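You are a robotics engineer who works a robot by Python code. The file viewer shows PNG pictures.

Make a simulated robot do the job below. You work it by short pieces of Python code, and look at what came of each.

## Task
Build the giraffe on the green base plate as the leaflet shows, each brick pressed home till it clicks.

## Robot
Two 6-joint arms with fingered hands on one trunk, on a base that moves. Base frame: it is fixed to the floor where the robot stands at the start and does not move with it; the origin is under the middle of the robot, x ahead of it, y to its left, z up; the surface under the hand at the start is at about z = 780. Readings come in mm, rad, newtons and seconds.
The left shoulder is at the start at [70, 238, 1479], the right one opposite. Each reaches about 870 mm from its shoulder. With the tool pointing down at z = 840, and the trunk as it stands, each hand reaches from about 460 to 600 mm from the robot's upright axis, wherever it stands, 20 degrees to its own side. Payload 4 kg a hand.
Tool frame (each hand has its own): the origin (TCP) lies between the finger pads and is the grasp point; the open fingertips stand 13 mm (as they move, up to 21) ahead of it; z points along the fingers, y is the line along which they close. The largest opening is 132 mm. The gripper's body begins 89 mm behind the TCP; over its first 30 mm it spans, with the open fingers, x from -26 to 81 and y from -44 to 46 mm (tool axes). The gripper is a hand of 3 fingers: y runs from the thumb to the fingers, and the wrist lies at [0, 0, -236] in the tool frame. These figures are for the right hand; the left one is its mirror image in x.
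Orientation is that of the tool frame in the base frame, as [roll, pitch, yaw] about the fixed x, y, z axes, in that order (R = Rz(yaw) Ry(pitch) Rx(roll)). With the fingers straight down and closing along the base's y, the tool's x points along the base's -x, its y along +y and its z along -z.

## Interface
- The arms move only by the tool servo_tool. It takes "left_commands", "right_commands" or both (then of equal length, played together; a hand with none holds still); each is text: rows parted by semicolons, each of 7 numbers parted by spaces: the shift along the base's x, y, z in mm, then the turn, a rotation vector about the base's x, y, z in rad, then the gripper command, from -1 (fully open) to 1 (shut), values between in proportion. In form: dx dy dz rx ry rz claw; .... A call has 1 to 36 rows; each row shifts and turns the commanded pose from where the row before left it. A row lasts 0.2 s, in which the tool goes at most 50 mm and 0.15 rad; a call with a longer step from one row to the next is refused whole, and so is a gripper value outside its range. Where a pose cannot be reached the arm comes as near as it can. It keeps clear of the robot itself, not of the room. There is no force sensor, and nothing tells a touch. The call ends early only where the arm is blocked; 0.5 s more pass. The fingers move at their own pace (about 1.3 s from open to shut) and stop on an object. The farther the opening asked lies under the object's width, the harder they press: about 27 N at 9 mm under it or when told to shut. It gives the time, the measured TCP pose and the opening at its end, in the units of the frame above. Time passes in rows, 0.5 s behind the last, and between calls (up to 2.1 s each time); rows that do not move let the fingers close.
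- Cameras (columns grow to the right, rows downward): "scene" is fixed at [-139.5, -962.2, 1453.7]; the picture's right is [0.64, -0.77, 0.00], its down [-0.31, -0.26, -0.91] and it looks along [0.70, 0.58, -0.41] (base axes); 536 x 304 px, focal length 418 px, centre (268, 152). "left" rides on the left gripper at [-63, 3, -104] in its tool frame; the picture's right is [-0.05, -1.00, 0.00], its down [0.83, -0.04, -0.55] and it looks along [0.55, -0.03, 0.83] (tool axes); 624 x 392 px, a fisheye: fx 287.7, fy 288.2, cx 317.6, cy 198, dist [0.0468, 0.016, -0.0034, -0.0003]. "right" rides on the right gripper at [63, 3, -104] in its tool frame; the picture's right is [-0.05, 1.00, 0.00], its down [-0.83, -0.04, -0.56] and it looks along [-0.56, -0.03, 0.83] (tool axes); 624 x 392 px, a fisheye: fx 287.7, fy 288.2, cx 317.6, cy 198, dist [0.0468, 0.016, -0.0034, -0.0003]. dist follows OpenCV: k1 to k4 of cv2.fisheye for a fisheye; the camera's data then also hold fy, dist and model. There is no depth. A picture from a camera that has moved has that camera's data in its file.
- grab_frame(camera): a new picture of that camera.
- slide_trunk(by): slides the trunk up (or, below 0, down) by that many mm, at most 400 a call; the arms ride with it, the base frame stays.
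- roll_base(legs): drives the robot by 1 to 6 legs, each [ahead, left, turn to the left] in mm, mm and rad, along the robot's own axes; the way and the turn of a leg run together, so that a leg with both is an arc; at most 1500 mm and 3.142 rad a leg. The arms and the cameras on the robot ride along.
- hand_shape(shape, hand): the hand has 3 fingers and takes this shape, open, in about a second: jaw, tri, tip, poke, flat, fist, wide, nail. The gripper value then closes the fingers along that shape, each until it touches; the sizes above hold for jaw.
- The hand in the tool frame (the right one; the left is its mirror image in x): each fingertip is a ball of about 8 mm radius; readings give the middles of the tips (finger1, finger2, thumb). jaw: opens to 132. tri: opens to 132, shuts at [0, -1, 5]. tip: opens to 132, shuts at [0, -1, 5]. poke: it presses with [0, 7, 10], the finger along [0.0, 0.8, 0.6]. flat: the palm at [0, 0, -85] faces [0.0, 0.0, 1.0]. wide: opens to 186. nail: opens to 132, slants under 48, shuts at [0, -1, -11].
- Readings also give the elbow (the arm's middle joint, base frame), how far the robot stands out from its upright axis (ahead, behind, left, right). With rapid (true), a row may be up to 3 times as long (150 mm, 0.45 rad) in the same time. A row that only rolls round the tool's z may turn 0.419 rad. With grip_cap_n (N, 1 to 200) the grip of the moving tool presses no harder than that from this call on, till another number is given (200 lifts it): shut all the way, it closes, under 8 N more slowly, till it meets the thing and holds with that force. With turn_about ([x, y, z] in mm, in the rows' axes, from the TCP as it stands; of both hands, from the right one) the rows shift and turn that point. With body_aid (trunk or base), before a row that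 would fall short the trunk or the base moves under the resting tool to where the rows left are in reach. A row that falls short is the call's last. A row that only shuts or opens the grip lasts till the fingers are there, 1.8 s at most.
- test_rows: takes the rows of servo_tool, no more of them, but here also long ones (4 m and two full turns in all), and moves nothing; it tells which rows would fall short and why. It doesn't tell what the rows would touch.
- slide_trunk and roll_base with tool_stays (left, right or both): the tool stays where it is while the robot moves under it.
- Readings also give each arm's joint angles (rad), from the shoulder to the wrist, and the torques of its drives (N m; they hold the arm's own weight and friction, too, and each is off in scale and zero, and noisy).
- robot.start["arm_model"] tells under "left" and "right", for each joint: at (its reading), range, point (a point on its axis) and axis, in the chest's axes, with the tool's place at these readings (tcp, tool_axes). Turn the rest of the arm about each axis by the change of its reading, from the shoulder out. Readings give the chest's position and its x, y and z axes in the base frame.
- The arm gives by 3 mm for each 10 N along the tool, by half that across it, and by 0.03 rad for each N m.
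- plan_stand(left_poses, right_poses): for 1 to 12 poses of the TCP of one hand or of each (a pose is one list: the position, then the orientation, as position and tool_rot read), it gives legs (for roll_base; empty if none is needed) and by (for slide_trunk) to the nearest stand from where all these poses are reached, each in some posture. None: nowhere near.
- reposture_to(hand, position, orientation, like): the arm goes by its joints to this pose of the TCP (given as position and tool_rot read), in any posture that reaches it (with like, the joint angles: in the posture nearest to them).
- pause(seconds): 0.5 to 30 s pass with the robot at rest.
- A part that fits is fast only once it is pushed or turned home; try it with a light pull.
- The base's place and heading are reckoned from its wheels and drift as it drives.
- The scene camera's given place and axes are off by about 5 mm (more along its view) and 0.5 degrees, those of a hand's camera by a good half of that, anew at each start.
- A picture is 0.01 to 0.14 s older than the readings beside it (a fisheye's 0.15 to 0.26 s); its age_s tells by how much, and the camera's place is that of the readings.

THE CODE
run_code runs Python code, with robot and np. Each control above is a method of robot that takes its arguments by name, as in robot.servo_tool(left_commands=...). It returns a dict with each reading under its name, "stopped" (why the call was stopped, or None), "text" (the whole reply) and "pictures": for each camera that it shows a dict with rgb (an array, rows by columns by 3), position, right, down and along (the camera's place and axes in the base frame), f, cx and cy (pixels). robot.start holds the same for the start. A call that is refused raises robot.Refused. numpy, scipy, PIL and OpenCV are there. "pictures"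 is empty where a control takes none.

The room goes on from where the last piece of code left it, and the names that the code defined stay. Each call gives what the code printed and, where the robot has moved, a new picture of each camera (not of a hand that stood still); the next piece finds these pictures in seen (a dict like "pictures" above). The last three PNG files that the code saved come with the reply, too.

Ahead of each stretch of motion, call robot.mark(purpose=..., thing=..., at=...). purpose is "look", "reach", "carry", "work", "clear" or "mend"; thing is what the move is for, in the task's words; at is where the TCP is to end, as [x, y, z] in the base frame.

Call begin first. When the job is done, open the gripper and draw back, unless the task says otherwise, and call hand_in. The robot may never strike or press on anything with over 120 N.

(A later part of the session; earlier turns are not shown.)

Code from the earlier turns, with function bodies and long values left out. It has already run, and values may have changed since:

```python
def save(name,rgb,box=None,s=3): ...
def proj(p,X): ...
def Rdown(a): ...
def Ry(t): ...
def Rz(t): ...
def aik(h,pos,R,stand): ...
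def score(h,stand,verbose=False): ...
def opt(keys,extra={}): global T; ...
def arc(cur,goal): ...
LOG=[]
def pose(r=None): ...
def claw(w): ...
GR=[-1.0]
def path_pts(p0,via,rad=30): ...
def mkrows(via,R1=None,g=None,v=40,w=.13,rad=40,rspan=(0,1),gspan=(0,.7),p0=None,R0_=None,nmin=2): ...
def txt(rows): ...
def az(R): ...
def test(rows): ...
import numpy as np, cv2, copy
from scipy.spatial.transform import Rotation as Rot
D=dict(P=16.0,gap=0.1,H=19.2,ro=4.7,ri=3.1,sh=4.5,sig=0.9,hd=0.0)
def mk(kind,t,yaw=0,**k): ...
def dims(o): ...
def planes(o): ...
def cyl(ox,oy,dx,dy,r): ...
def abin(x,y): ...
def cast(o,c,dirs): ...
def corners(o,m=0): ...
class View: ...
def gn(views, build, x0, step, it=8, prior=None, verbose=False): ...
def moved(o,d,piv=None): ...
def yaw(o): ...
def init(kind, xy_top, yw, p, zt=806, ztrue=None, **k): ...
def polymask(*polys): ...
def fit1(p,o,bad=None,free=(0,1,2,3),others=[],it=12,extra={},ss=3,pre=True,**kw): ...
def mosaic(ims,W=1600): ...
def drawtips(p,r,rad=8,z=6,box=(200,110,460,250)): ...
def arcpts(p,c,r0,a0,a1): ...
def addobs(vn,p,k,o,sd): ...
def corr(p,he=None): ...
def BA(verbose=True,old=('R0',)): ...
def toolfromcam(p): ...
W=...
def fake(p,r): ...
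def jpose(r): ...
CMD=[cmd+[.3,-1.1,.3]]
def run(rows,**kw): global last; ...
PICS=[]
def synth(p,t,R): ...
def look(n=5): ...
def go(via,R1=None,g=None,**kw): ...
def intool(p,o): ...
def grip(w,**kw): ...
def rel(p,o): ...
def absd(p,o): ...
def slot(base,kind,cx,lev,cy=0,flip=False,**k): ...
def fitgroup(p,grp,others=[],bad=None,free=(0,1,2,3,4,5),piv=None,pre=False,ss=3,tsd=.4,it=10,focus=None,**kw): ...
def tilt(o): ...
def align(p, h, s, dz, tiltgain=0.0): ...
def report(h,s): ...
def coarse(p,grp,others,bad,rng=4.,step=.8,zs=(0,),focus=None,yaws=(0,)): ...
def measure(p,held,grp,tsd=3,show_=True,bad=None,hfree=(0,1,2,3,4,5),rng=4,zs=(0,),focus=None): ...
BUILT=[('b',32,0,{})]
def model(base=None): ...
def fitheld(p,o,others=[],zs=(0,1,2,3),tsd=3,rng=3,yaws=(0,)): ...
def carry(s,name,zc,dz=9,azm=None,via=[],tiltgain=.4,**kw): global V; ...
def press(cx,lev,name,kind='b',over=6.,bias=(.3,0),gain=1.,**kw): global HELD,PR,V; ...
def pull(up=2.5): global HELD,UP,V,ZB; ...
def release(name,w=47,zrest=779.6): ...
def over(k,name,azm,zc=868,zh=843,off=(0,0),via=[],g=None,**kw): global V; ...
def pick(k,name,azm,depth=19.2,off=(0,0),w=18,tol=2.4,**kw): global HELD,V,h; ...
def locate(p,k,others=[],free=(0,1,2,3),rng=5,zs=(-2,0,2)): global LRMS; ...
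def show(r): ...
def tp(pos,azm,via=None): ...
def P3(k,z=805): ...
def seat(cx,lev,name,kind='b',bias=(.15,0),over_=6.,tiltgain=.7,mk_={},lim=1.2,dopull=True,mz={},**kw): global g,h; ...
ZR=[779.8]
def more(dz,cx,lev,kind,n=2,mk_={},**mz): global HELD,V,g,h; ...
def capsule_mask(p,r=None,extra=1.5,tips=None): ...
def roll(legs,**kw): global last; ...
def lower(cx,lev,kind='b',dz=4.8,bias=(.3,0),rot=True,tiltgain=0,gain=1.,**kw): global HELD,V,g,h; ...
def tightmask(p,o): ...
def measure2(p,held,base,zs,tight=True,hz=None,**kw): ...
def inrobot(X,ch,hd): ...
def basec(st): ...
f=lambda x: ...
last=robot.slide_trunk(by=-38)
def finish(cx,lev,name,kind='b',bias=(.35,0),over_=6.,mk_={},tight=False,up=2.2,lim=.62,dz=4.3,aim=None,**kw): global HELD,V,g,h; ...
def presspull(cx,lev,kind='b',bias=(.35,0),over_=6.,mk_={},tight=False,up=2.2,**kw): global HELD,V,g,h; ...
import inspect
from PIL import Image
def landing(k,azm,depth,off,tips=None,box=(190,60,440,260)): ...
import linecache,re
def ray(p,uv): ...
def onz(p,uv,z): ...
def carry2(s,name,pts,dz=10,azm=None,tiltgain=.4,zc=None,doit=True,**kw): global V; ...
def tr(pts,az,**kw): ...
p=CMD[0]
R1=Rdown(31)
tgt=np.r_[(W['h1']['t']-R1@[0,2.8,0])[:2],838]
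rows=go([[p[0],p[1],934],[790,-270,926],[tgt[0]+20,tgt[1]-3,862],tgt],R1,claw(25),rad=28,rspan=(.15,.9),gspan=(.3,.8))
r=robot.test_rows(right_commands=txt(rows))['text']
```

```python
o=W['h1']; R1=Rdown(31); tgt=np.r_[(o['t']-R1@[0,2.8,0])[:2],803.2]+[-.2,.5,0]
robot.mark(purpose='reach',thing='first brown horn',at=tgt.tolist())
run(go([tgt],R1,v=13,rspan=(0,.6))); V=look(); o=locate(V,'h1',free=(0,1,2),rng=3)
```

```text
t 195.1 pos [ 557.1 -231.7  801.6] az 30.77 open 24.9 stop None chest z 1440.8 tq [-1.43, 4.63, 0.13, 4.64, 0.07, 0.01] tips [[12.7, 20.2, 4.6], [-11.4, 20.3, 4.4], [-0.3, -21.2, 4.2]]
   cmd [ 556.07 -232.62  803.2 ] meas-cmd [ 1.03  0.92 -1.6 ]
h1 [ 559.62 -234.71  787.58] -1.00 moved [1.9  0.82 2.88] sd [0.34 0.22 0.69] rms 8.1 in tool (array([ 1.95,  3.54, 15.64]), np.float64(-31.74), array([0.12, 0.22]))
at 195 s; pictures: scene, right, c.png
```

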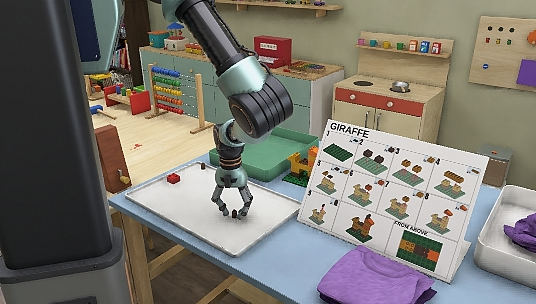

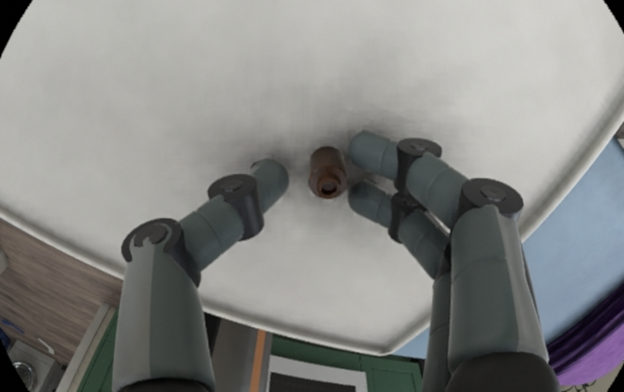

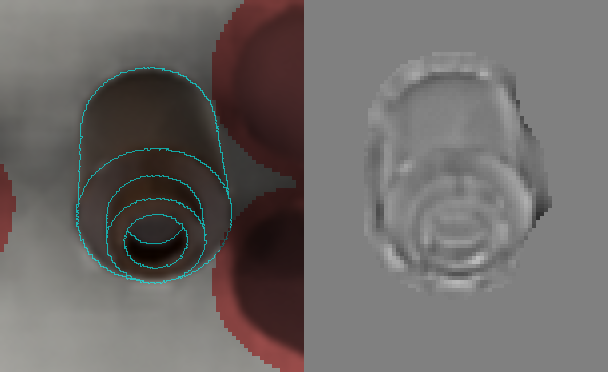

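```python
d=V['R']@[1.5,.6,-1.2]; c=GR[0]
run([[d[0],d[1],d[2],0,0,0,c],[0,0,0,0,0,0,c],[0,0,0,0,0,0,1]],grip_cap_n=12); V=look()
o=dict(W['h1'],t=V['t']+V['R']@[0,2.8,16.5]); h=fitheld(V,o,zs=(-1,0,1,2)); HELD=rel(V,h)
save('d.png',V['rgb'],(240,110,420,240),6)
```

```text
t 197.0 pos [ 557.8 -233.   804.4] az 30.77 open 6.3 stop None chest z 1440.8 tq [-1.48, 4.73, 0.17, 4.72, -0.02, 0.04] tips [[11.6, 10.4, 4.8], [-11.8, 12.3, 5.2], [-0.8, -10.9, 3.6]]
   cmd [ 557.67 -232.37  804.41] meas-cmd [ 0.13 -0.63 -0.01]
held (array([-0.11,  2.53, 16.63]), np.float64(-31.71), array([0.99, 0.84])) sd [0.6  0.35 1.13 1.3  1.5 ] rms 5.5
at 197 s; pictures: scene, right, b.png, d.png
```

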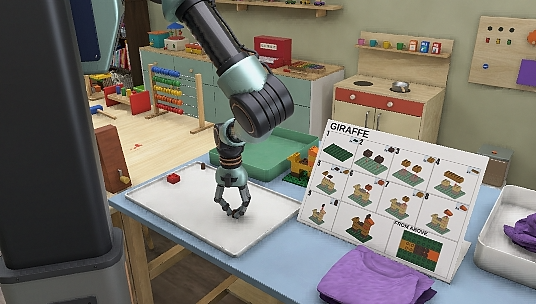

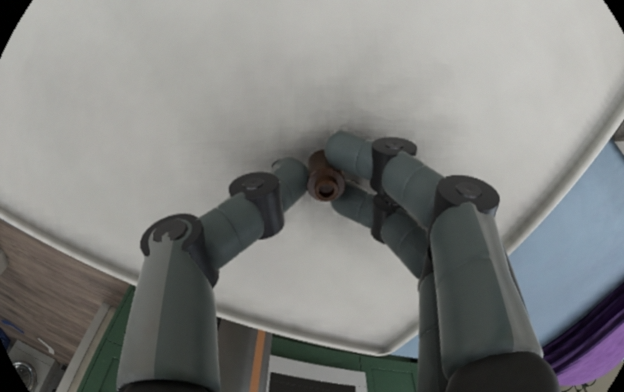

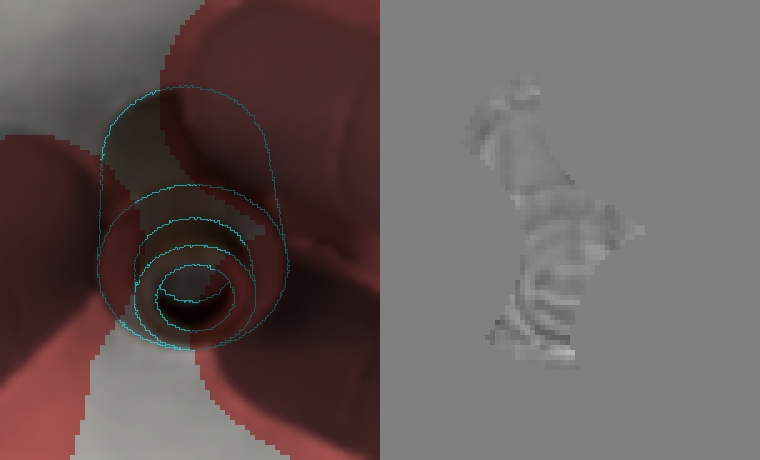

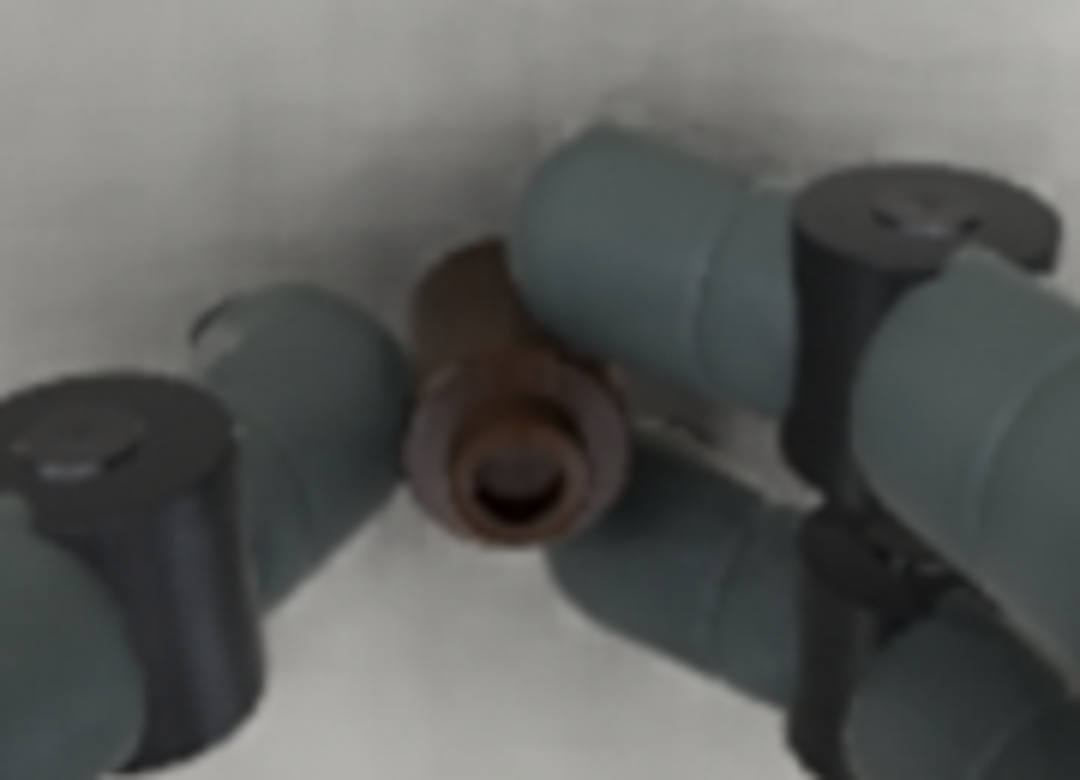

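```python
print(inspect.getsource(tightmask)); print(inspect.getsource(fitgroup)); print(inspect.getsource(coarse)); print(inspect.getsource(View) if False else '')
def hornmask(extra=[]):
    m=np.zeros((392*6,624*6),np.uint8)
    P=np.array([(500,240),(508,290),(535,332),(585,358),(640,382),(700,410),(800,430),(800,170),(610,110),(530,160)])+[240*6,110*6]
    cv2.fillPoly(m,[np.int32(P)],1)
    for Q in extra: cv2.fillPoly(m,[np.int32(np.array(Q)+[240*6,110*6])],1)
    return cv2.resize(m.astype(np.float32),(624,392),interpolation=cv2.INTER_AREA)>.2
bad=hornmask()
for tsd in (.3,1.5,3):
    hh,v,x,sd=fitgroup(V,[h],[],bad,tsd=tsd,free=(0,1,2,4,5),ss=4,it=14); print(tsd,intool(V,hh[0]),sd,v.rms)
save('b.png',v.overlay(hh,5),None,1)
```

```text
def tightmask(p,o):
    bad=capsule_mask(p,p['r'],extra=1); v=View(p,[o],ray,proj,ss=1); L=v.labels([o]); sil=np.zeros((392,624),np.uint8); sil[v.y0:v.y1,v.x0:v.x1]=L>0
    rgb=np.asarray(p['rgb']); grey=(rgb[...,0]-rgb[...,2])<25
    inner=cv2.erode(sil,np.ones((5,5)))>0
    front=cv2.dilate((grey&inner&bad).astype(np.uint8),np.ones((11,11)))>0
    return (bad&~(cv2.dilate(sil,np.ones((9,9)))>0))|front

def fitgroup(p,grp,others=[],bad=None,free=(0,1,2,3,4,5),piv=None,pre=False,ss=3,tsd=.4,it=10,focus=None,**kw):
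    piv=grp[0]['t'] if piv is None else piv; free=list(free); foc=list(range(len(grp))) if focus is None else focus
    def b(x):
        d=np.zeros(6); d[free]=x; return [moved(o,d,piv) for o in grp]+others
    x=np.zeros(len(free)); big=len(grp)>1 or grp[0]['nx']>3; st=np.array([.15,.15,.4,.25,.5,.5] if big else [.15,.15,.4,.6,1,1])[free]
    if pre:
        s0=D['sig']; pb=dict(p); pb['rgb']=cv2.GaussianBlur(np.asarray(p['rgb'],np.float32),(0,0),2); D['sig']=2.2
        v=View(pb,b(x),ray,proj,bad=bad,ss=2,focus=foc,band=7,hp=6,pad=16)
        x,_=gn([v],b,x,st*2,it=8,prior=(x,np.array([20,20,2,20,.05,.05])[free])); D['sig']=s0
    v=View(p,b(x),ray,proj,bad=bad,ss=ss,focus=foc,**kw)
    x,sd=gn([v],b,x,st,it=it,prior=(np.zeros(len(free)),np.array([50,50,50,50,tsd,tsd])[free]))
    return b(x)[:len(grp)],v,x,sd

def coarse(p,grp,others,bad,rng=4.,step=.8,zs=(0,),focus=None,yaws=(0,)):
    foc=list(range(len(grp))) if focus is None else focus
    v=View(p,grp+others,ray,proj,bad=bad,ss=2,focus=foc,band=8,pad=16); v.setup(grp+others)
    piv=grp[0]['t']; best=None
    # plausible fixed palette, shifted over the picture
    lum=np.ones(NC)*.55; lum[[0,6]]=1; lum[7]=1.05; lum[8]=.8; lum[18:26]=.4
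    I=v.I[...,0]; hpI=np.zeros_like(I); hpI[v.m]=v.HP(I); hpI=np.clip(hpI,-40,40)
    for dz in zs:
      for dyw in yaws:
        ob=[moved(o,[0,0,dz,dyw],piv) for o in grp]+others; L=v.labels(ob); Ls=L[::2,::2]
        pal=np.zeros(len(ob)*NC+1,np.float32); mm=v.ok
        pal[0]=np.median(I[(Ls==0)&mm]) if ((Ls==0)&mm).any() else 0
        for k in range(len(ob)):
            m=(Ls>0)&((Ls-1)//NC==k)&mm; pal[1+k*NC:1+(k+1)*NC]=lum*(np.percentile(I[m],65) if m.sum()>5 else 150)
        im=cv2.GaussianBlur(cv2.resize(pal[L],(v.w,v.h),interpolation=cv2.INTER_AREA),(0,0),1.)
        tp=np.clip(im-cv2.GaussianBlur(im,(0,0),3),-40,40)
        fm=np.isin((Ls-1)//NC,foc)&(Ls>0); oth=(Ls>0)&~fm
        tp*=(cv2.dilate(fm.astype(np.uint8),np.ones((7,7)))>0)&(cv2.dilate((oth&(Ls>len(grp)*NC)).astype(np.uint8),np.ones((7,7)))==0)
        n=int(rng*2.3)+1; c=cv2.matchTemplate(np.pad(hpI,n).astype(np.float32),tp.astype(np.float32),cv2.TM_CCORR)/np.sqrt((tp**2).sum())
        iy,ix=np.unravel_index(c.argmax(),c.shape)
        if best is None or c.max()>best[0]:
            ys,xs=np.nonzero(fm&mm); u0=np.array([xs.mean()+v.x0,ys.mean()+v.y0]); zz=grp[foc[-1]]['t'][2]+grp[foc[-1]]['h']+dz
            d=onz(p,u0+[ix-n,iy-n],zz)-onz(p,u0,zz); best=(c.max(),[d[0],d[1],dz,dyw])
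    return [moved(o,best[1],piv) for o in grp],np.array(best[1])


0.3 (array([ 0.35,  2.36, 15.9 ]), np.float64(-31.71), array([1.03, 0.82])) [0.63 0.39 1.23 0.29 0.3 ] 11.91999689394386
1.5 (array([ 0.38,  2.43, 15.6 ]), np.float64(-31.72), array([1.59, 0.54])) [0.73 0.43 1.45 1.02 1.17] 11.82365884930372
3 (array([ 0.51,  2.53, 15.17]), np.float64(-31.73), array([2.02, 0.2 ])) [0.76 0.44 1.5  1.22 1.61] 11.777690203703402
at 197 s; pictures: b.png
```

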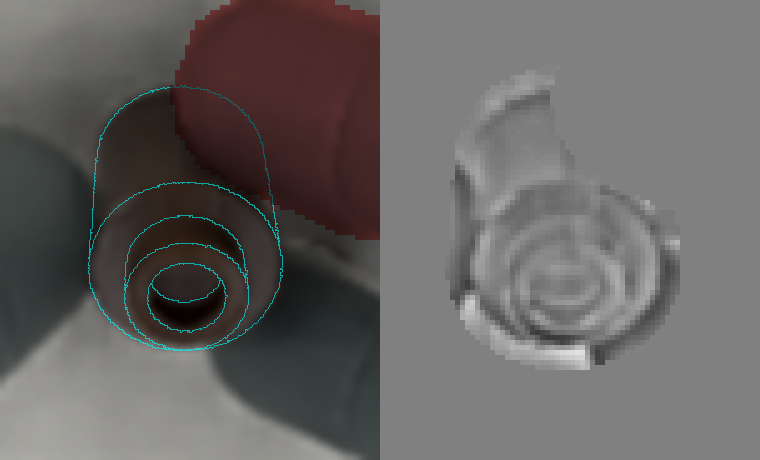

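```python
HT=np.array([-.1,2.45,16.7])
h=dict(W['h1'],t=V['t']+V['R']@HT,R=V['R']@np.diag([1,-1,-1.])); HELD=rel(V,h)
s=slot(W['base'],'horn',24,6,cy=-8); print(s['t'],s.get('r'))
R1=Rdown(31); t1=s['t']+[0,0,10]-R1@HT; p=CMD[0]
rows=go([[p[0],p[1],848],[790,-268,941],[t1[0],t1[1],941],t1],R1,rad=30)
r=robot.test_rows(right_commands=txt(rows))['text']; print(r[:200])
if r.startswith('every row is in reach'):
    robot.mark(purpose='carry',thing='first brown horn',at=t1.tolist()); run(rows); V=look()
    h,g=measure(V,HELD,model(),zs=(-2,0,2),rng=4,hfree=(0,1)); e=report(h,slot(g[0],'horn',24,6,cy=-8))
    save('d.png',V['rgb'],(240,90,420,240),6)
```

```text
[ 874.64 -278.12  902.6 ] 7.6
every row is in reach
right fingertips at the last pose, as now bent (base frame): [[889.0, -278.0, 924.0], [870.0, -292.0, 924.0], [868.0, -266.0, 925.0]]
t 200.8 pos [ 874.5 -274.7  929.3] az 31.28 open 5.4 stop None chest z 1440.4 tq [4.77, 15.46, 0.17, 2.12, 0.06, 0.03] tips [[11.7, 8.2, 4.0], [-11.9, 10.7, 5.2], [0.1, -10.2, 4.2]]
   cmd [ 873.46 -275.97  929.3 ] meas-cmd [ 1.04  1.27 -0.  ]
model [ 879.51 -251.68  782.45] -84.41 [ 0.16 -0.07] coarse [-0.19  1.34  2.    0.  ] then [-0.57  0.44 -0.55  0.01  0.07  0.16] sd [0.07 0.07 0.18 0.06 0.07 0.07] rms 9.4
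held [ 875.6  -280.02  912.61] 31.22 [-0.01  0.15] moved [ 0.96 -1.87] sd [0.13 0.2 ] rms 6.5 in tool (array([-0.25,  4.54, 16.7 ]), np.float64(0.0), array([0., 0.]))
offset along,across,up [3.64 1.01 8.57] yaw 25.63 tilt [-0.23 -0.15]
at 201 s; pictures: scene, right, a.png, d.png
```

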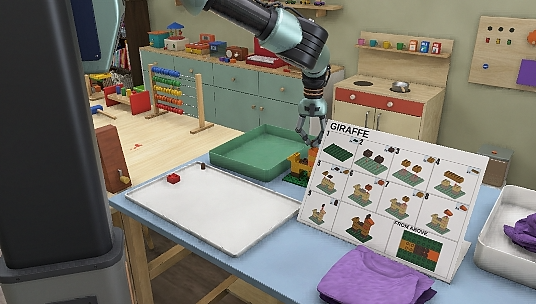

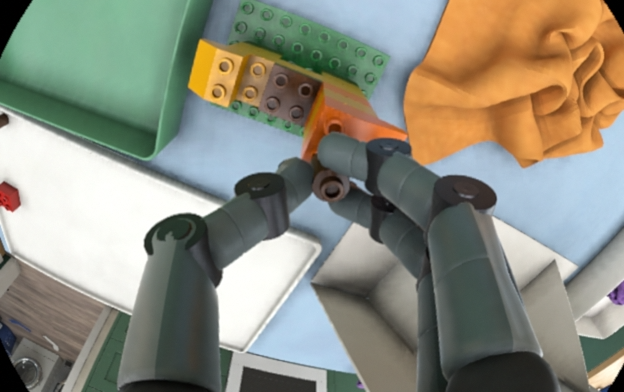

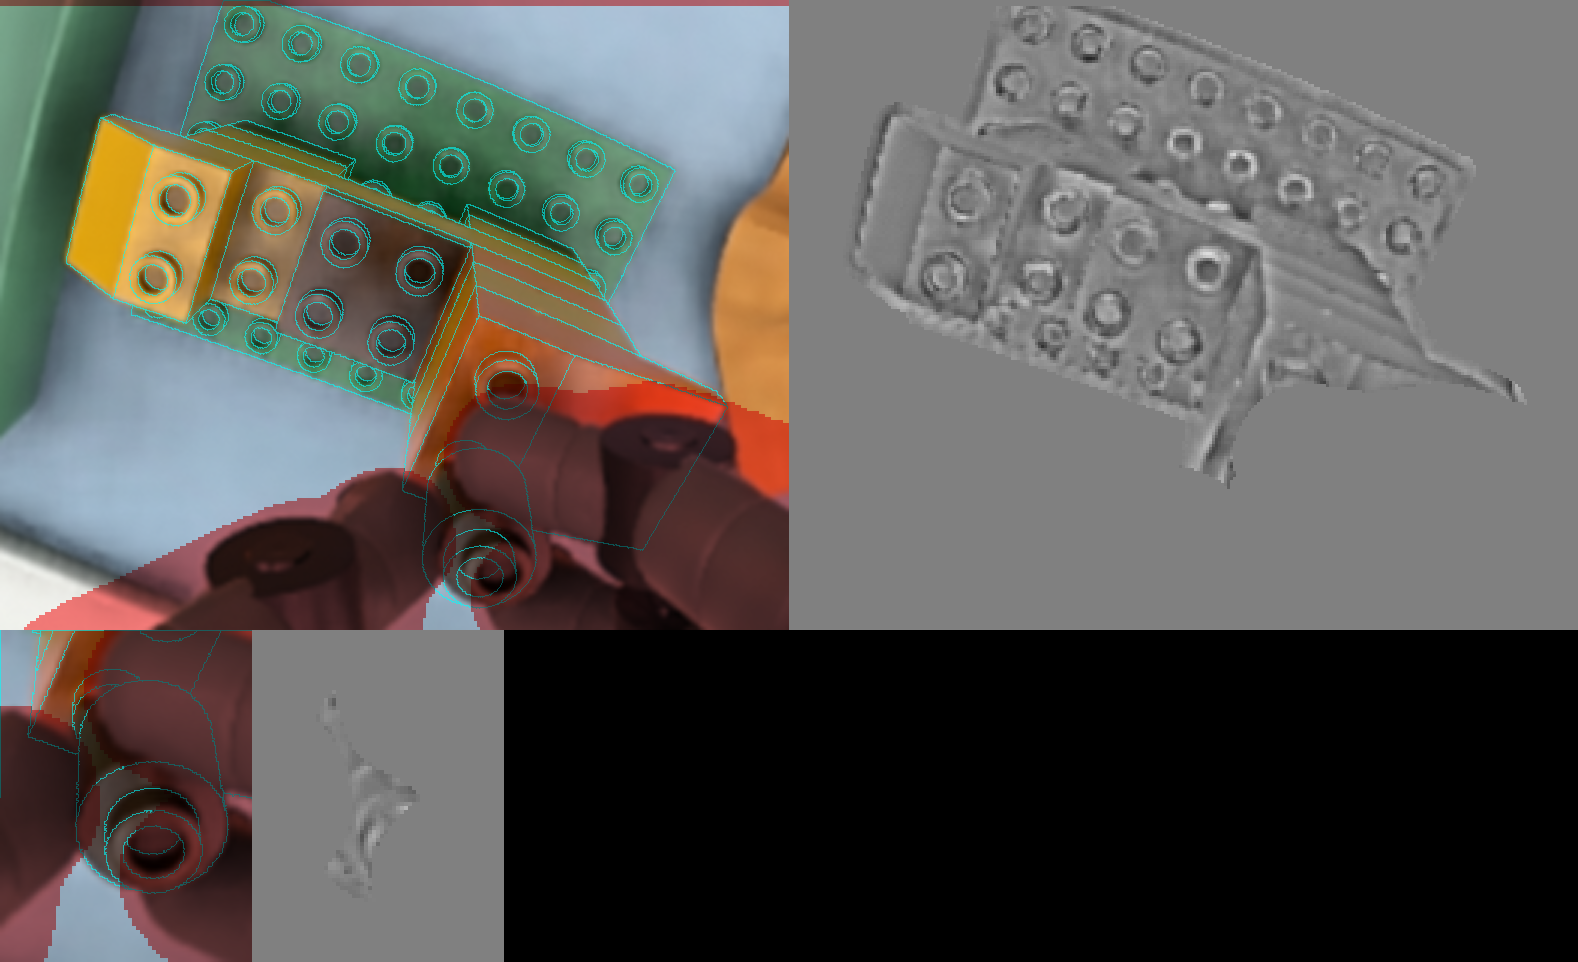

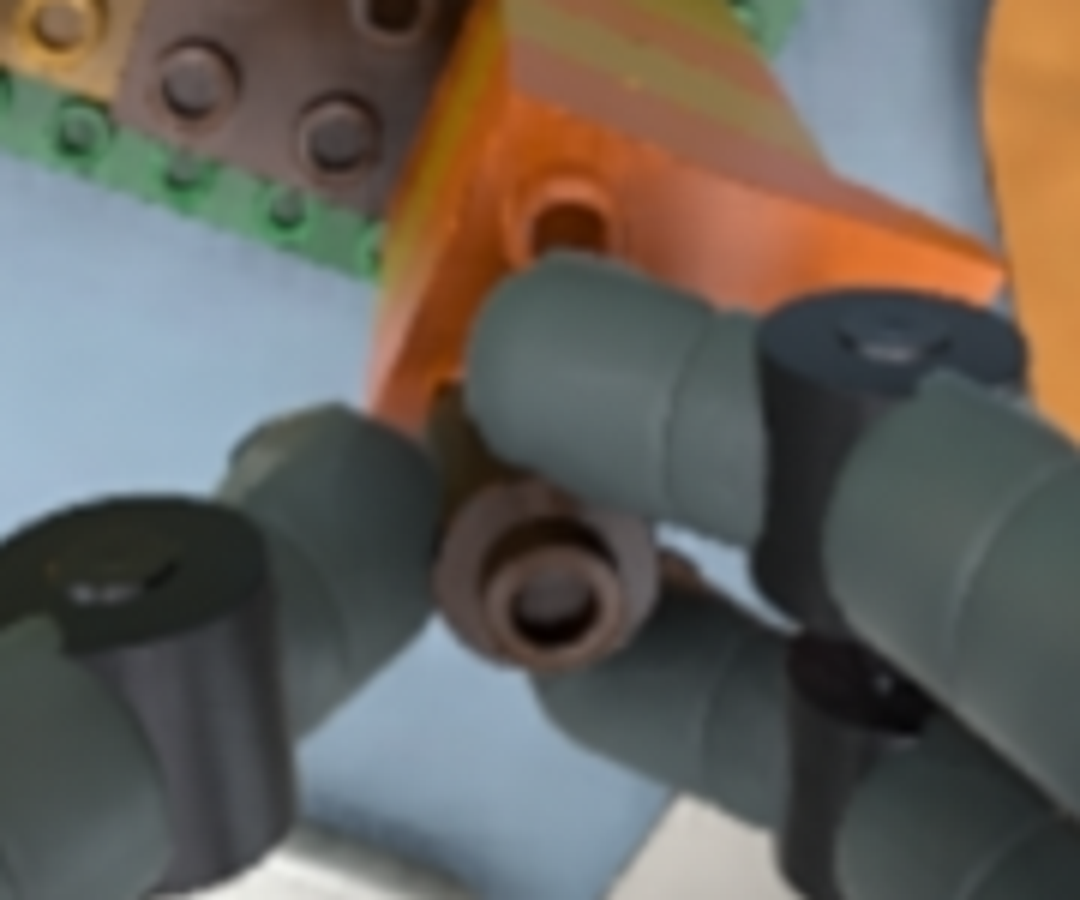

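```python
V2=look()
a=np.asarray(V['rgb'],float)[130:215,290:370]; b=np.asarray(V2['rgb'],float)[130:215,290:370]
print(np.abs(a-b).mean())
Image.fromarray(np.uint8(np.clip(np.hstack([cv2.resize(x,None,fx=9,fy=9,interpolation=cv2.INTER_CUBIC) for x in (a*1.6,b*1.6)]),0,255))).save('d.png')
import sys
src=None
for k in list(linecache.cache.keys()):
    if k.startswith('code') and len(linecache.cache[k])>2:
        L=linecache.cache[k][2]
        for i,l in enumerate(L):
            if l.startswith('class View'):
                j=i+1
                while j<len(L) and (L[j].startswith(' ') or not L[j].strip()): j+=1
                src=''.join(L[i:j])
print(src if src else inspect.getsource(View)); print(D)
```

```text
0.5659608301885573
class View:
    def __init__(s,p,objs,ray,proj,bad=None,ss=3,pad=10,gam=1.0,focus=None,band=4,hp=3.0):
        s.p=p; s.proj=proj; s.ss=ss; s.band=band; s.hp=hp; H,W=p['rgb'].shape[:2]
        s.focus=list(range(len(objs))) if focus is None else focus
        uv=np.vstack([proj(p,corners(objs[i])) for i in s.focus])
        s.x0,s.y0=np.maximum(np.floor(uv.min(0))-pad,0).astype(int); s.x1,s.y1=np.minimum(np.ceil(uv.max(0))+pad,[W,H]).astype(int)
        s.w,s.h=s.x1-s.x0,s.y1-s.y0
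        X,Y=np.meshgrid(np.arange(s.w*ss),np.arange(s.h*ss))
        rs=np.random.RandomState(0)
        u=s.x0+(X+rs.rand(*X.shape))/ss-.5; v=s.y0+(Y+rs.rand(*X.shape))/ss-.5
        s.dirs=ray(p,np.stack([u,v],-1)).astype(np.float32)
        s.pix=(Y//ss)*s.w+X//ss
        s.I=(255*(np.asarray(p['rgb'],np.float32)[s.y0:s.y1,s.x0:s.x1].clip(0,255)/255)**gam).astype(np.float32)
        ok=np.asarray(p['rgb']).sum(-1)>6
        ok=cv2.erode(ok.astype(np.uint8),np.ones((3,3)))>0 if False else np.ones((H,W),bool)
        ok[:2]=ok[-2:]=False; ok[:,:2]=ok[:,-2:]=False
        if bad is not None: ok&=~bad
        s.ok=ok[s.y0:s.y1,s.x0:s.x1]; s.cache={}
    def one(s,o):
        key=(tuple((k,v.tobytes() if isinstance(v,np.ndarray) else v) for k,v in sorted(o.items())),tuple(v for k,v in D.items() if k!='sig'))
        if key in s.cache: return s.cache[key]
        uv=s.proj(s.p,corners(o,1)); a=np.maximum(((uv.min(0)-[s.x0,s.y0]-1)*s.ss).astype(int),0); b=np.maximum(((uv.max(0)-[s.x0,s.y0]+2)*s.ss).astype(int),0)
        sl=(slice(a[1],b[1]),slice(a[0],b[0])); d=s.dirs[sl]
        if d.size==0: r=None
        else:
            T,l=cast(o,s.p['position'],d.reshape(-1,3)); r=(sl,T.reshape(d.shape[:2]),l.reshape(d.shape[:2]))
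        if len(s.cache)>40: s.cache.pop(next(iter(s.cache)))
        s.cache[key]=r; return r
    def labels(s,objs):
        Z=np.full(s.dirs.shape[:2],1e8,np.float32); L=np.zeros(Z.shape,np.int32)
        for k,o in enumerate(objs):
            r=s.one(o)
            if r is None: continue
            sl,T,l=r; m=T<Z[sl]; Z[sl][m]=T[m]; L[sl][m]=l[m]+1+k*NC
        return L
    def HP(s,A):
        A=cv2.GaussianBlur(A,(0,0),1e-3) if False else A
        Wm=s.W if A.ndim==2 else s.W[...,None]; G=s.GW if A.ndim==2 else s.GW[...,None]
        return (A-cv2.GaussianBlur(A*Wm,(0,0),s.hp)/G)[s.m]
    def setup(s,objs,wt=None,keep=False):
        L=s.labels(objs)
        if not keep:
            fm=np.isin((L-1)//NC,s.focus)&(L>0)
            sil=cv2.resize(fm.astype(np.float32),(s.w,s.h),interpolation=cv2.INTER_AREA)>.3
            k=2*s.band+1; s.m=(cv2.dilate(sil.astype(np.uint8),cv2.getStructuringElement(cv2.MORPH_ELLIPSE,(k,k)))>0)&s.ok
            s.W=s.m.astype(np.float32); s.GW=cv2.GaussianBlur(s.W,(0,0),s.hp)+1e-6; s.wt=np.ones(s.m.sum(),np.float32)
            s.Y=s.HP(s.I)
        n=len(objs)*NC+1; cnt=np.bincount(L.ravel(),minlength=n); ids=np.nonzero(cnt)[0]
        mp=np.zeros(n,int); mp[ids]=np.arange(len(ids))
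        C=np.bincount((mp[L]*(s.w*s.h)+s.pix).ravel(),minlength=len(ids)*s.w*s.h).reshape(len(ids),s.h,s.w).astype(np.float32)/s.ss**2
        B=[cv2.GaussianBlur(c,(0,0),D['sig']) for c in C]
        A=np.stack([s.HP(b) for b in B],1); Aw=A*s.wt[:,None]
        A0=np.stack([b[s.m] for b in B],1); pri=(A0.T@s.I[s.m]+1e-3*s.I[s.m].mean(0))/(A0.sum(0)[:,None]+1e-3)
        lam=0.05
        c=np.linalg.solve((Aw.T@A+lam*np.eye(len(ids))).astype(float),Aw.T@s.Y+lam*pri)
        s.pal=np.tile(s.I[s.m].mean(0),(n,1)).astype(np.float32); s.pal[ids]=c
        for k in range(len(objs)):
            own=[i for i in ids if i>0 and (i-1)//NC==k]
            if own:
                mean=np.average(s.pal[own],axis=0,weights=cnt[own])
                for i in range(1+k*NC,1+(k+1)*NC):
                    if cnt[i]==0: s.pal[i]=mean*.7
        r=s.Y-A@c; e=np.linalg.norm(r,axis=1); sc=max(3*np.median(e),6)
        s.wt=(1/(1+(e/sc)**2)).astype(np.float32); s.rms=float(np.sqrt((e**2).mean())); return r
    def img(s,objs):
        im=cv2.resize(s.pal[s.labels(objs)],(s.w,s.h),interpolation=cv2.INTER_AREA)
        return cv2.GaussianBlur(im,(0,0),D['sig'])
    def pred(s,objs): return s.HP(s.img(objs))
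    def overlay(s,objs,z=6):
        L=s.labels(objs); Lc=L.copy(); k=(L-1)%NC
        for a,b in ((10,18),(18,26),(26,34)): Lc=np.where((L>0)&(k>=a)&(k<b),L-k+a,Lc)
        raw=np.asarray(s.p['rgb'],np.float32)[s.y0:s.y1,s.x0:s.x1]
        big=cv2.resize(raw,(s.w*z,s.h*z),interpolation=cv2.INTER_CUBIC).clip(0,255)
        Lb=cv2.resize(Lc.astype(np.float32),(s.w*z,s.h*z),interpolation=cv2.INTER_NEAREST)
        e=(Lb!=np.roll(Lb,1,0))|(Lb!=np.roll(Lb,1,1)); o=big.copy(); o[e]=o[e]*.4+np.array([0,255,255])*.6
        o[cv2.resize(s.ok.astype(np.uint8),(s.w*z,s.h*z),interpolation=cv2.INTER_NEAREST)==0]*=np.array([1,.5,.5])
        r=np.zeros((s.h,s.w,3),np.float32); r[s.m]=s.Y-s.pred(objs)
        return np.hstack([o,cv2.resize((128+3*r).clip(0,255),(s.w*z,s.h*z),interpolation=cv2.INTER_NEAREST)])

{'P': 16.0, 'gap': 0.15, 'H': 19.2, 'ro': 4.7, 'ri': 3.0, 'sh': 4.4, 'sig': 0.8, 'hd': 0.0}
at 201 s; pictures: d.png
```

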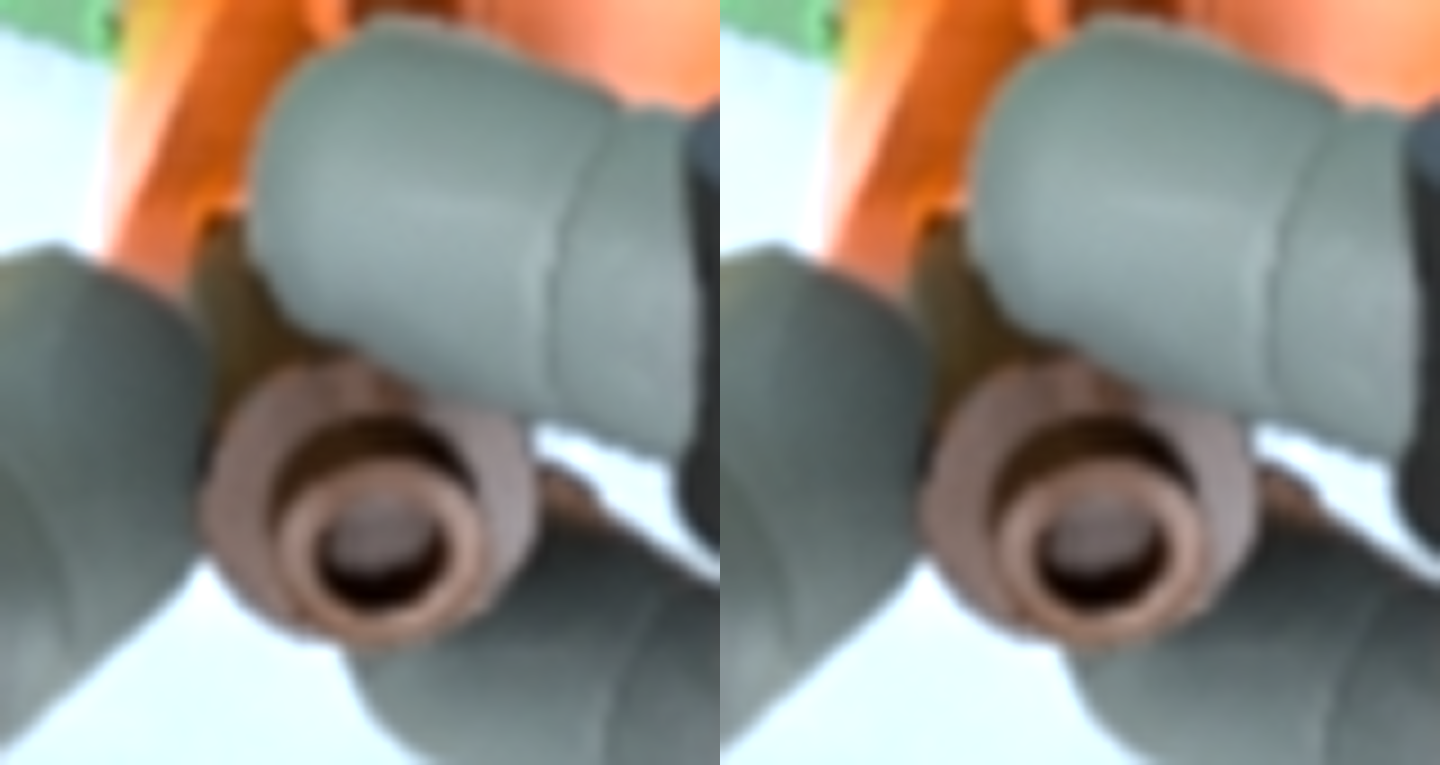

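```python
from scipy import ndimage as ndi
from scipy.optimize import least_squares
def hornobj(p,x):
    # x: tool-frame bottom centre (3) and tilt of the axis toward tool x, y (deg)
    Rt=Rot.from_rotvec(np.radians([x[4],-x[3],0])).as_matrix()
    return dict(W['h1'],t=p['t']+p['R']@np.array(x[:3]),R=p['R']@Rt@np.diag([1,-1,-1.]))
def f1mask(p,seed=(345,150),box=(300,120,385,190),grow=1):
    rgb=cv2.GaussianBlur(np.asarray(p['rgb'],np.float32),(0,0),.6); m=(rgb[...,1]-rgb[...,0])>-1
    q=np.zeros_like(m); q[box[1]:box[3],box[0]:box[2]]=True; m&=q
    m=ndi.binary_opening(m,np.ones((5,5))); lab,n=ndi.label(m); m=lab==lab[seed[1],seed[0]]
    return ndi.binary_dilation(m,np.ones((3,3)),iterations=grow)
def hornfit(p,x0,bad,prior=(5,5,.7,3,3),xp=None,name='b.png',rounds=3):
    x=np.array(x0,float); xp=np.array(x0 if xp is None else xp,float)
    v=View(p,[hornobj(p,x)],ray,proj,bad=bad,ss=5,pad=9); I=v.I
    for rd in range(rounds):
        L=v.labels([hornobj(p,x)]); sil=cv2.resize((L>0).astype(np.float32),(v.w,v.h),interpolation=cv2.INTER_AREA)>.3
        out=~ndi.binary_dilation(sil,iterations=3)&v.ok
        idx=ndi.distance_transform_edt(~out,return_distances=False,return_indices=True); Bg=cv2.GaussianBlur(I[idx[0],idx[1]],(0,0),.5)
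        m=ndi.binary_dilation(sil,iterations=3)&v.ok; ids=np.unique(L[L>0])
        def design(x):
            L=v.labels([hornobj(p,x)])
            C=[cv2.GaussianBlur(cv2.resize((L==i).astype(np.float32),(v.w,v.h),interpolation=cv2.INTER_AREA),(0,0),D['sig']) for i in ids]
            a=cv2.GaussianBlur(cv2.resize((L>0).astype(np.float32),(v.w,v.h),interpolation=cv2.INTER_AREA),(0,0),D['sig'])
            A=np.stack([c[m] for c in C],1); A*=(a[m]/np.maximum(A.sum(1),1e-4))[:,None]
            return A,(I-Bg*(1-a[...,None]))[m]
        wt=np.ones(m.sum())
        for it in range(5):
            A,Y=design(x); pri=(A.T@I[m]+1e-3*I[m].mean(0))/(A.sum(0)[:,None]+1e-3)
            c=np.linalg.solve((A*wt[:,None]).T@A+.3*np.eye(len(ids)),(A*wt[:,None]).T@Y+.3*pri); r=Y-A@c; e=np.linalg.norm(r,axis=1); wt=1/(1+(e/max(2.5*np.median(e),6))**2)
            J=[]
            for k,st in enumerate([.15,.15,.3,1,1]):
                d=np.zeros(5); d[k]=st; A1,Y1=design(x+d); A2,Y2=design(x-d); J.append((((Y1-A1@c)-(Y2-A2@c))/(2*st)*np.sqrt(wt)[:,None]).ravel())
            J=np.array(J).T; rr=(r*np.sqrt(wt)[:,None]).ravel(); s2=rr.var()*9
            H=J.T@J/s2+np.diag(1/np.array(prior)**2); x=x-np.linalg.solve(H,J.T@rr/s2+(x-xp)/np.array(prior)**2)
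    sd=np.sqrt(np.diag(np.linalg.inv(H))); o=hornobj(p,x); v.setup([o]); im=v.overlay([o],10); R_=np.zeros_like(I); R_[m]=r
    im[:,v.w*10:]=cv2.resize((128+3*R_).clip(0,255),(v.w*10,v.h*10),interpolation=cv2.INTER_NEAREST); im[:,:v.w*10]=(im[:,:v.w*10]*1.4).clip(0,255)
    if name: save(name,im,None,1)
    print('horn in tool',x,'sd',sd,'rms %.1f'%np.sqrt((e**2).mean())); return x,o
bad=f1mask(V2,box=(300,120,385,181))
x,o=hornfit(V2,[-.2,4.3,16.5,0,0],bad,prior=(5,5,3,4,4))
x,o=hornfit(V2,[-.2,4.3,16.5,0,0],bad,prior=(5,5,.5,4,4))
Vp=PICS[-3]; print(Vp['t']); _=hornfit(Vp,[-.1,2.45,16.7,0,0],f1mask(Vp,box=(300,120,385,178)),prior=(5,5,3,4,4),name='c.png')
```

```text
horn in tool [-0.85  3.63 16.88  1.79  3.32] sd [0.15 0.06 0.19 0.2  0.18] rms 15.2
horn in tool [-0.84  3.64 16.85  1.8   3.28] sd [0.14 0.06 0.18 0.2  0.19] rms 15.2
[ 557.67 -232.37  804.41]
horn in tool [ 0.01  2.6  16.67  1.02  0.27] sd [0.14 0.07 0.2  0.22 0.23] rms 10.7
at 201 s; pictures: b.png, c.png
```

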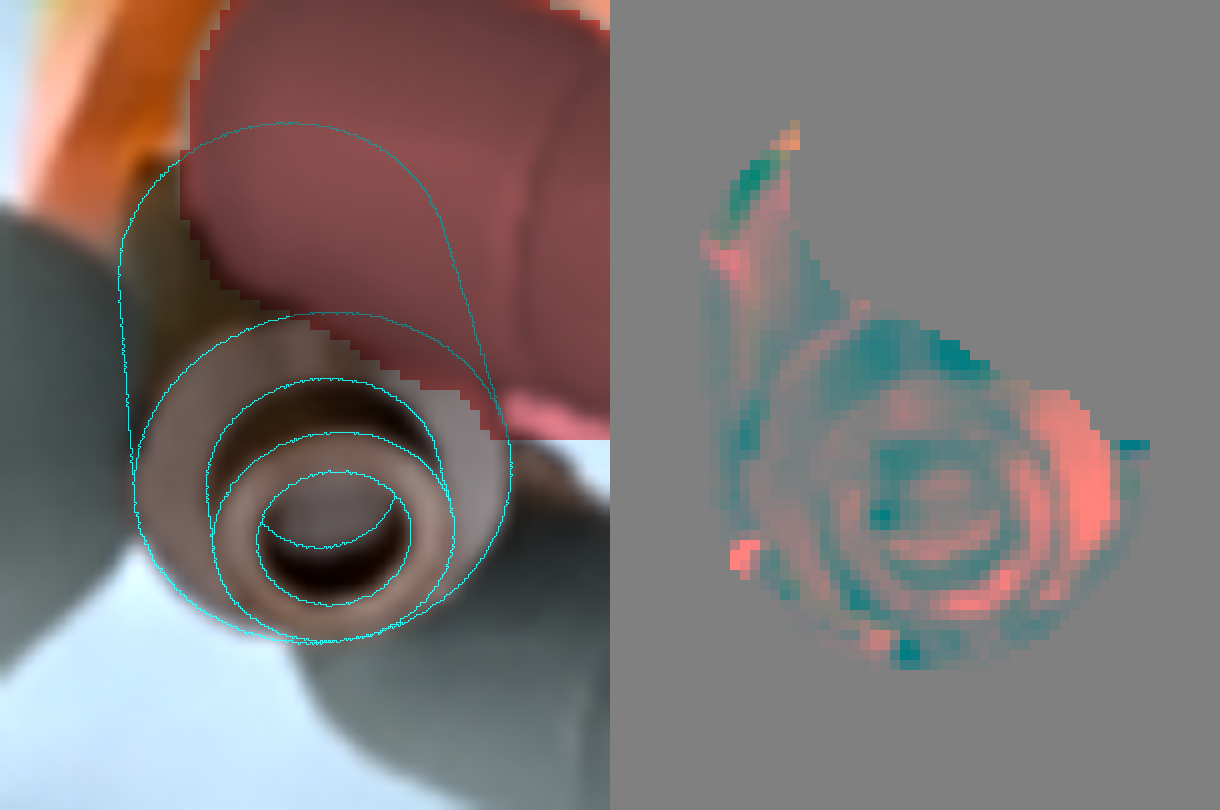

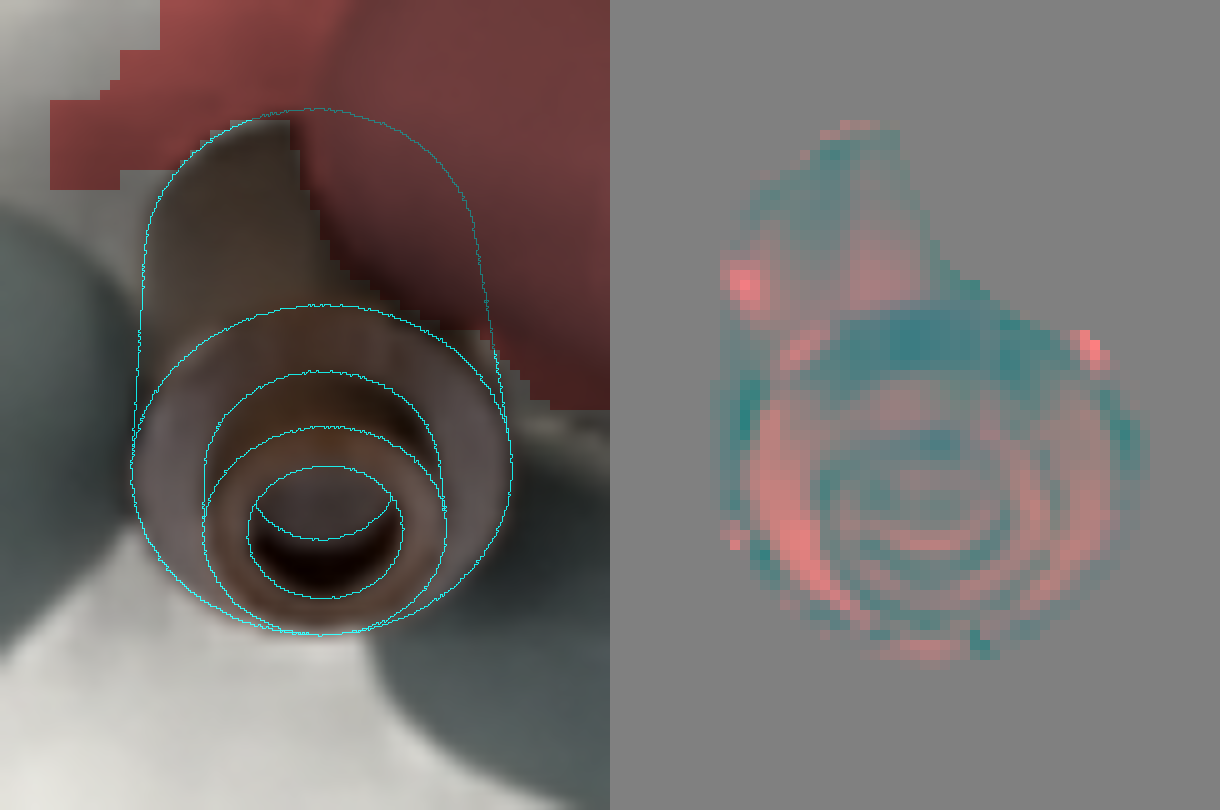

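```python
V=V2; HX=x.copy(); h=o
def fitmodel(p,base,ho,zs=(-1.5,0,1.5),rng=3):
    bad=capsule_mask(p,p['r'],extra=.5); grp=model(base)
    gg,d=coarse(p,grp,[ho],bad,rng=rng,zs=zs); gg,v2,x,sd=fitgroup(p,gg,[ho],bad,tsd=.3,it=14); print('model',gg[0]['t'],'%.2f'%yaw(gg[0]),tilt(gg[0]),'rms %.1f'%v2.rms)
    g2,v3,x,sd=fitgroup(p,gg,[ho],bad,free=(0,1),focus=list(range(10,len(gg))),it=12,ss=4); print('head alone moves',x,sd,'in model axes',gg[0]['R'][:2,:2].T@x)
    save('a.png',mosaic([v2.overlay(gg+[ho],3),v3.overlay(g2+[ho],6)]),None,1); return gg,g2
print([o_['kind'] for o_ in model()])
g,g2=fitmodel(V,g[0],h)
report(h,slot(g[0],'horn',24,6,cy=-8)); report(h,slot(g2[0],'horn',24,6,cy=-8))
```

```text
['base', 'b', 'b', 'b', 'b', 'long', 'flat', 'tail', 'b', 'b', 'head']
model [ 879.49 -251.68  782.43] -84.42 [ 0.16 -0.08] rms 9.5
head alone moves [-0.07 -0.03] [0.13 0.17] in model axes [ 0.02 -0.07]
offset along,across,up [3.07 0.11 8.45] yaw 25.68 tilt [1.93 2.89]
offset along,across,up [3.05 0.18 8.45] yaw 25.68 tilt [1.93 2.89]
at 201 s; pictures: a.png
```

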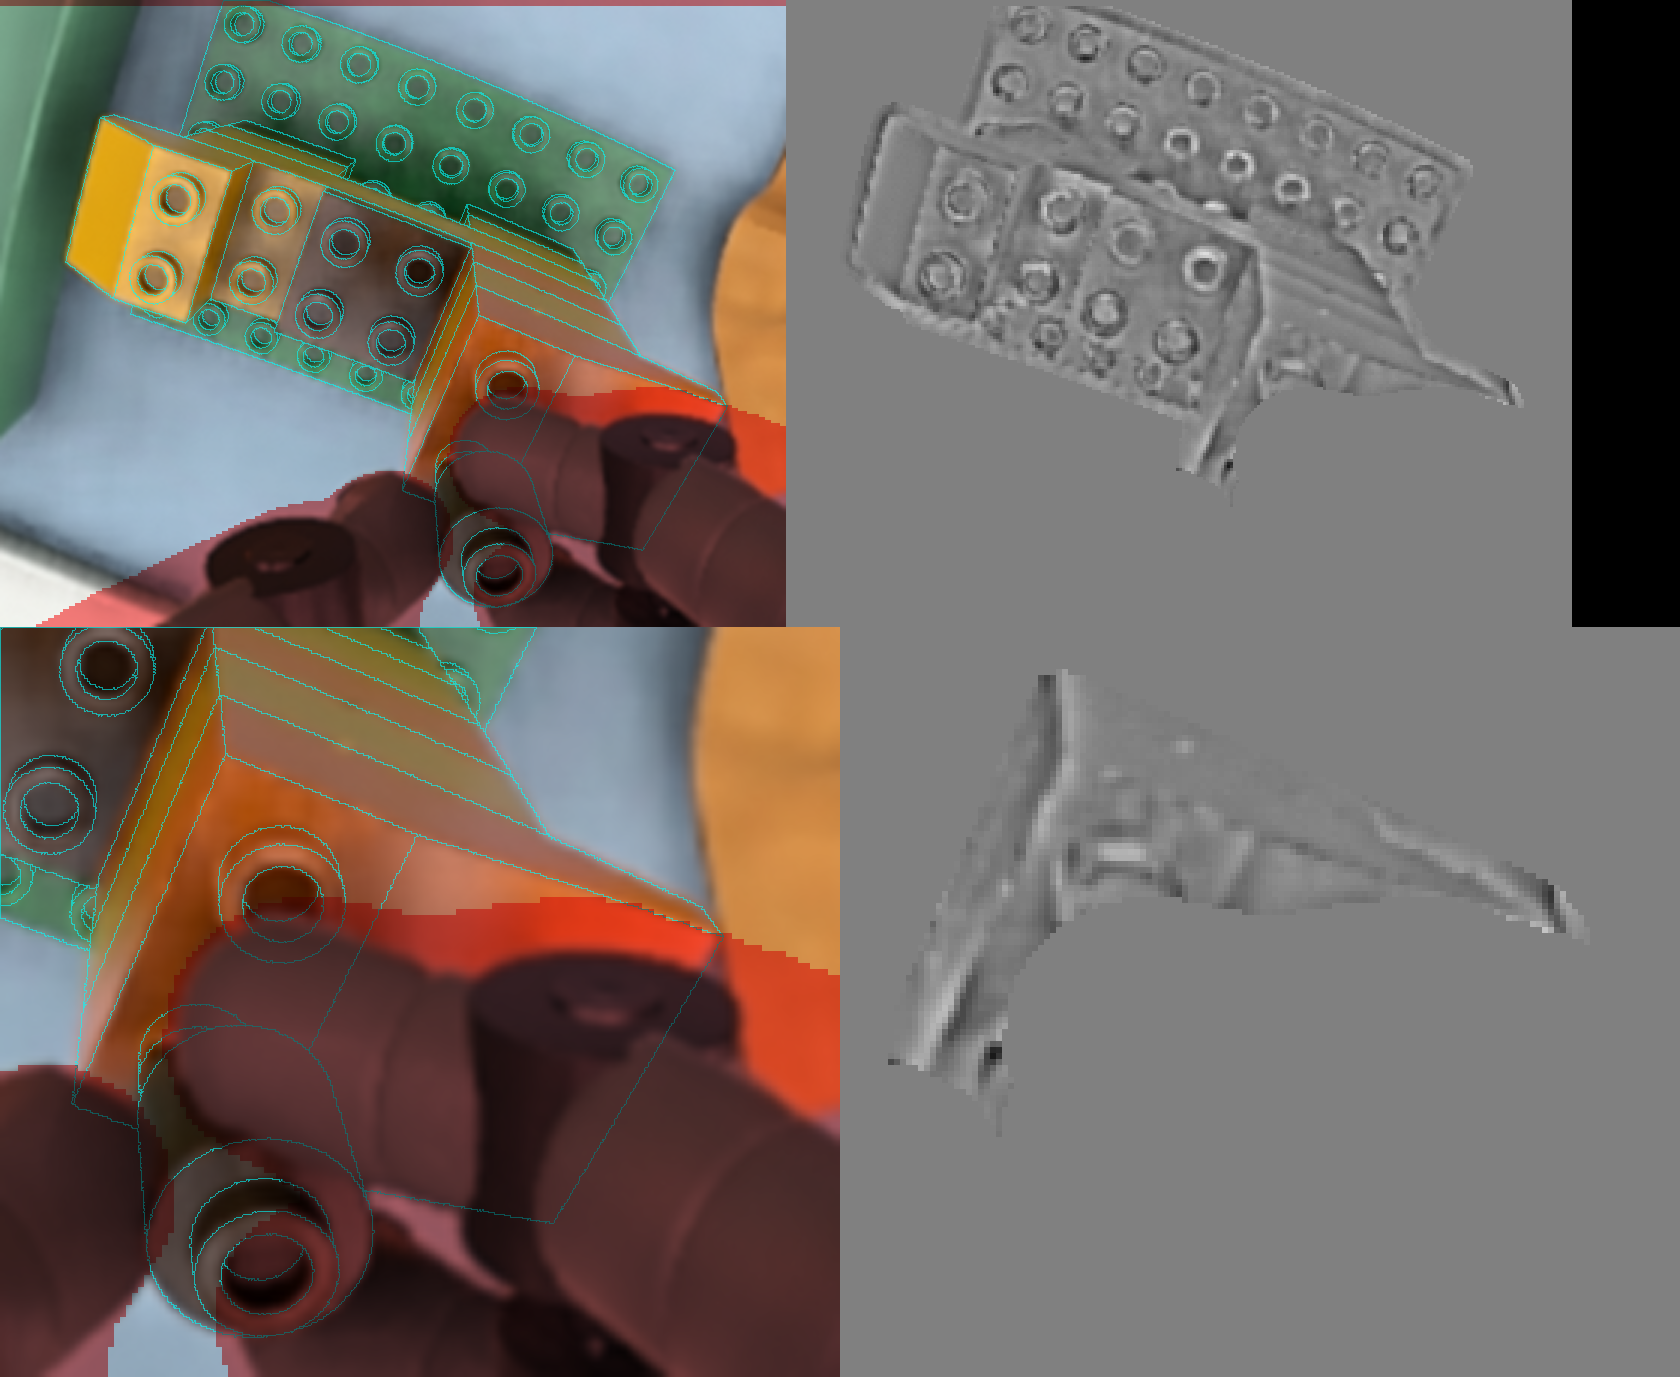

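```python
def hmeasure(cy,zs=(-1.5,0,1.5),prior=(2,2,.6,3,3)):
    global HX,h,g
    bad=f1mask(V,box=(300,120,385,181)); HX,h=hornfit(V,HX,bad,prior=prior)
    g,g2=fitmodel(V,g[0],h,zs=zs); return report(h,slot(g[0],'horn',24,6,cy=cy))
def hlower(cy,dz,tiltgain=0,gain=.85,bias=(0,0)):
    global V
    s=slot(g[0],'horn',24+bias[0],6,cy=cy+bias[1]); ax=np.cross(h['R'][:,2],s['R'][:,2])*tiltgain; Rd=Rot.from_rotvec(ax).as_matrix()
    d=s['t']+[0,0,dz]-h['t']; d[:2]*=gain; t1=h['t']+d-Rd@(h['t']-V['t'])
    rows=go([t1],Rd@V['R'] if tiltgain else None,v=4); run(rows+[[0]*6+[GR[0]]]); V=look()
robot.mark(purpose='carry',thing='first brown horn',at=(CMD[0]-[0,0,3.5]).tolist())
hlower(-8,5.2,tiltgain=.65,gain=.8); e=hmeasure(-8)
```

```text
t 201.5 pos [ 874.2 -273.2  925.7] az 31.46 open 5.4 stop None chest z 1440.4 tq [4.81, 14.95, 0.07, 2.17, -0.1, 0.11] tips [[11.7, 8.2, 4.0], [-11.9, 10.7, 5.2], [0.1, -10.2, 4.2]]
   cmd [ 872.53 -273.21  925.93] meas-cmd [ 1.67  0.01 -0.23]
horn in tool [-1.26  3.64 17.4   2.1   3.28] sd [0.14 0.06 0.18 0.19 0.19] rms 13.7
model [ 881.45 -251.04  779.74] -84.21 [-0.35  0.16] rms 9.3
head alone moves [-0.11  0.01] [0.12 0.16] in model axes [-0.02 -0.11]
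offset along,across,up [ 1.75 -1.48  7.26] yaw 25.66 tilt [1.12 2.16]
at 202 s; pictures: scene, b.png, a.png
```

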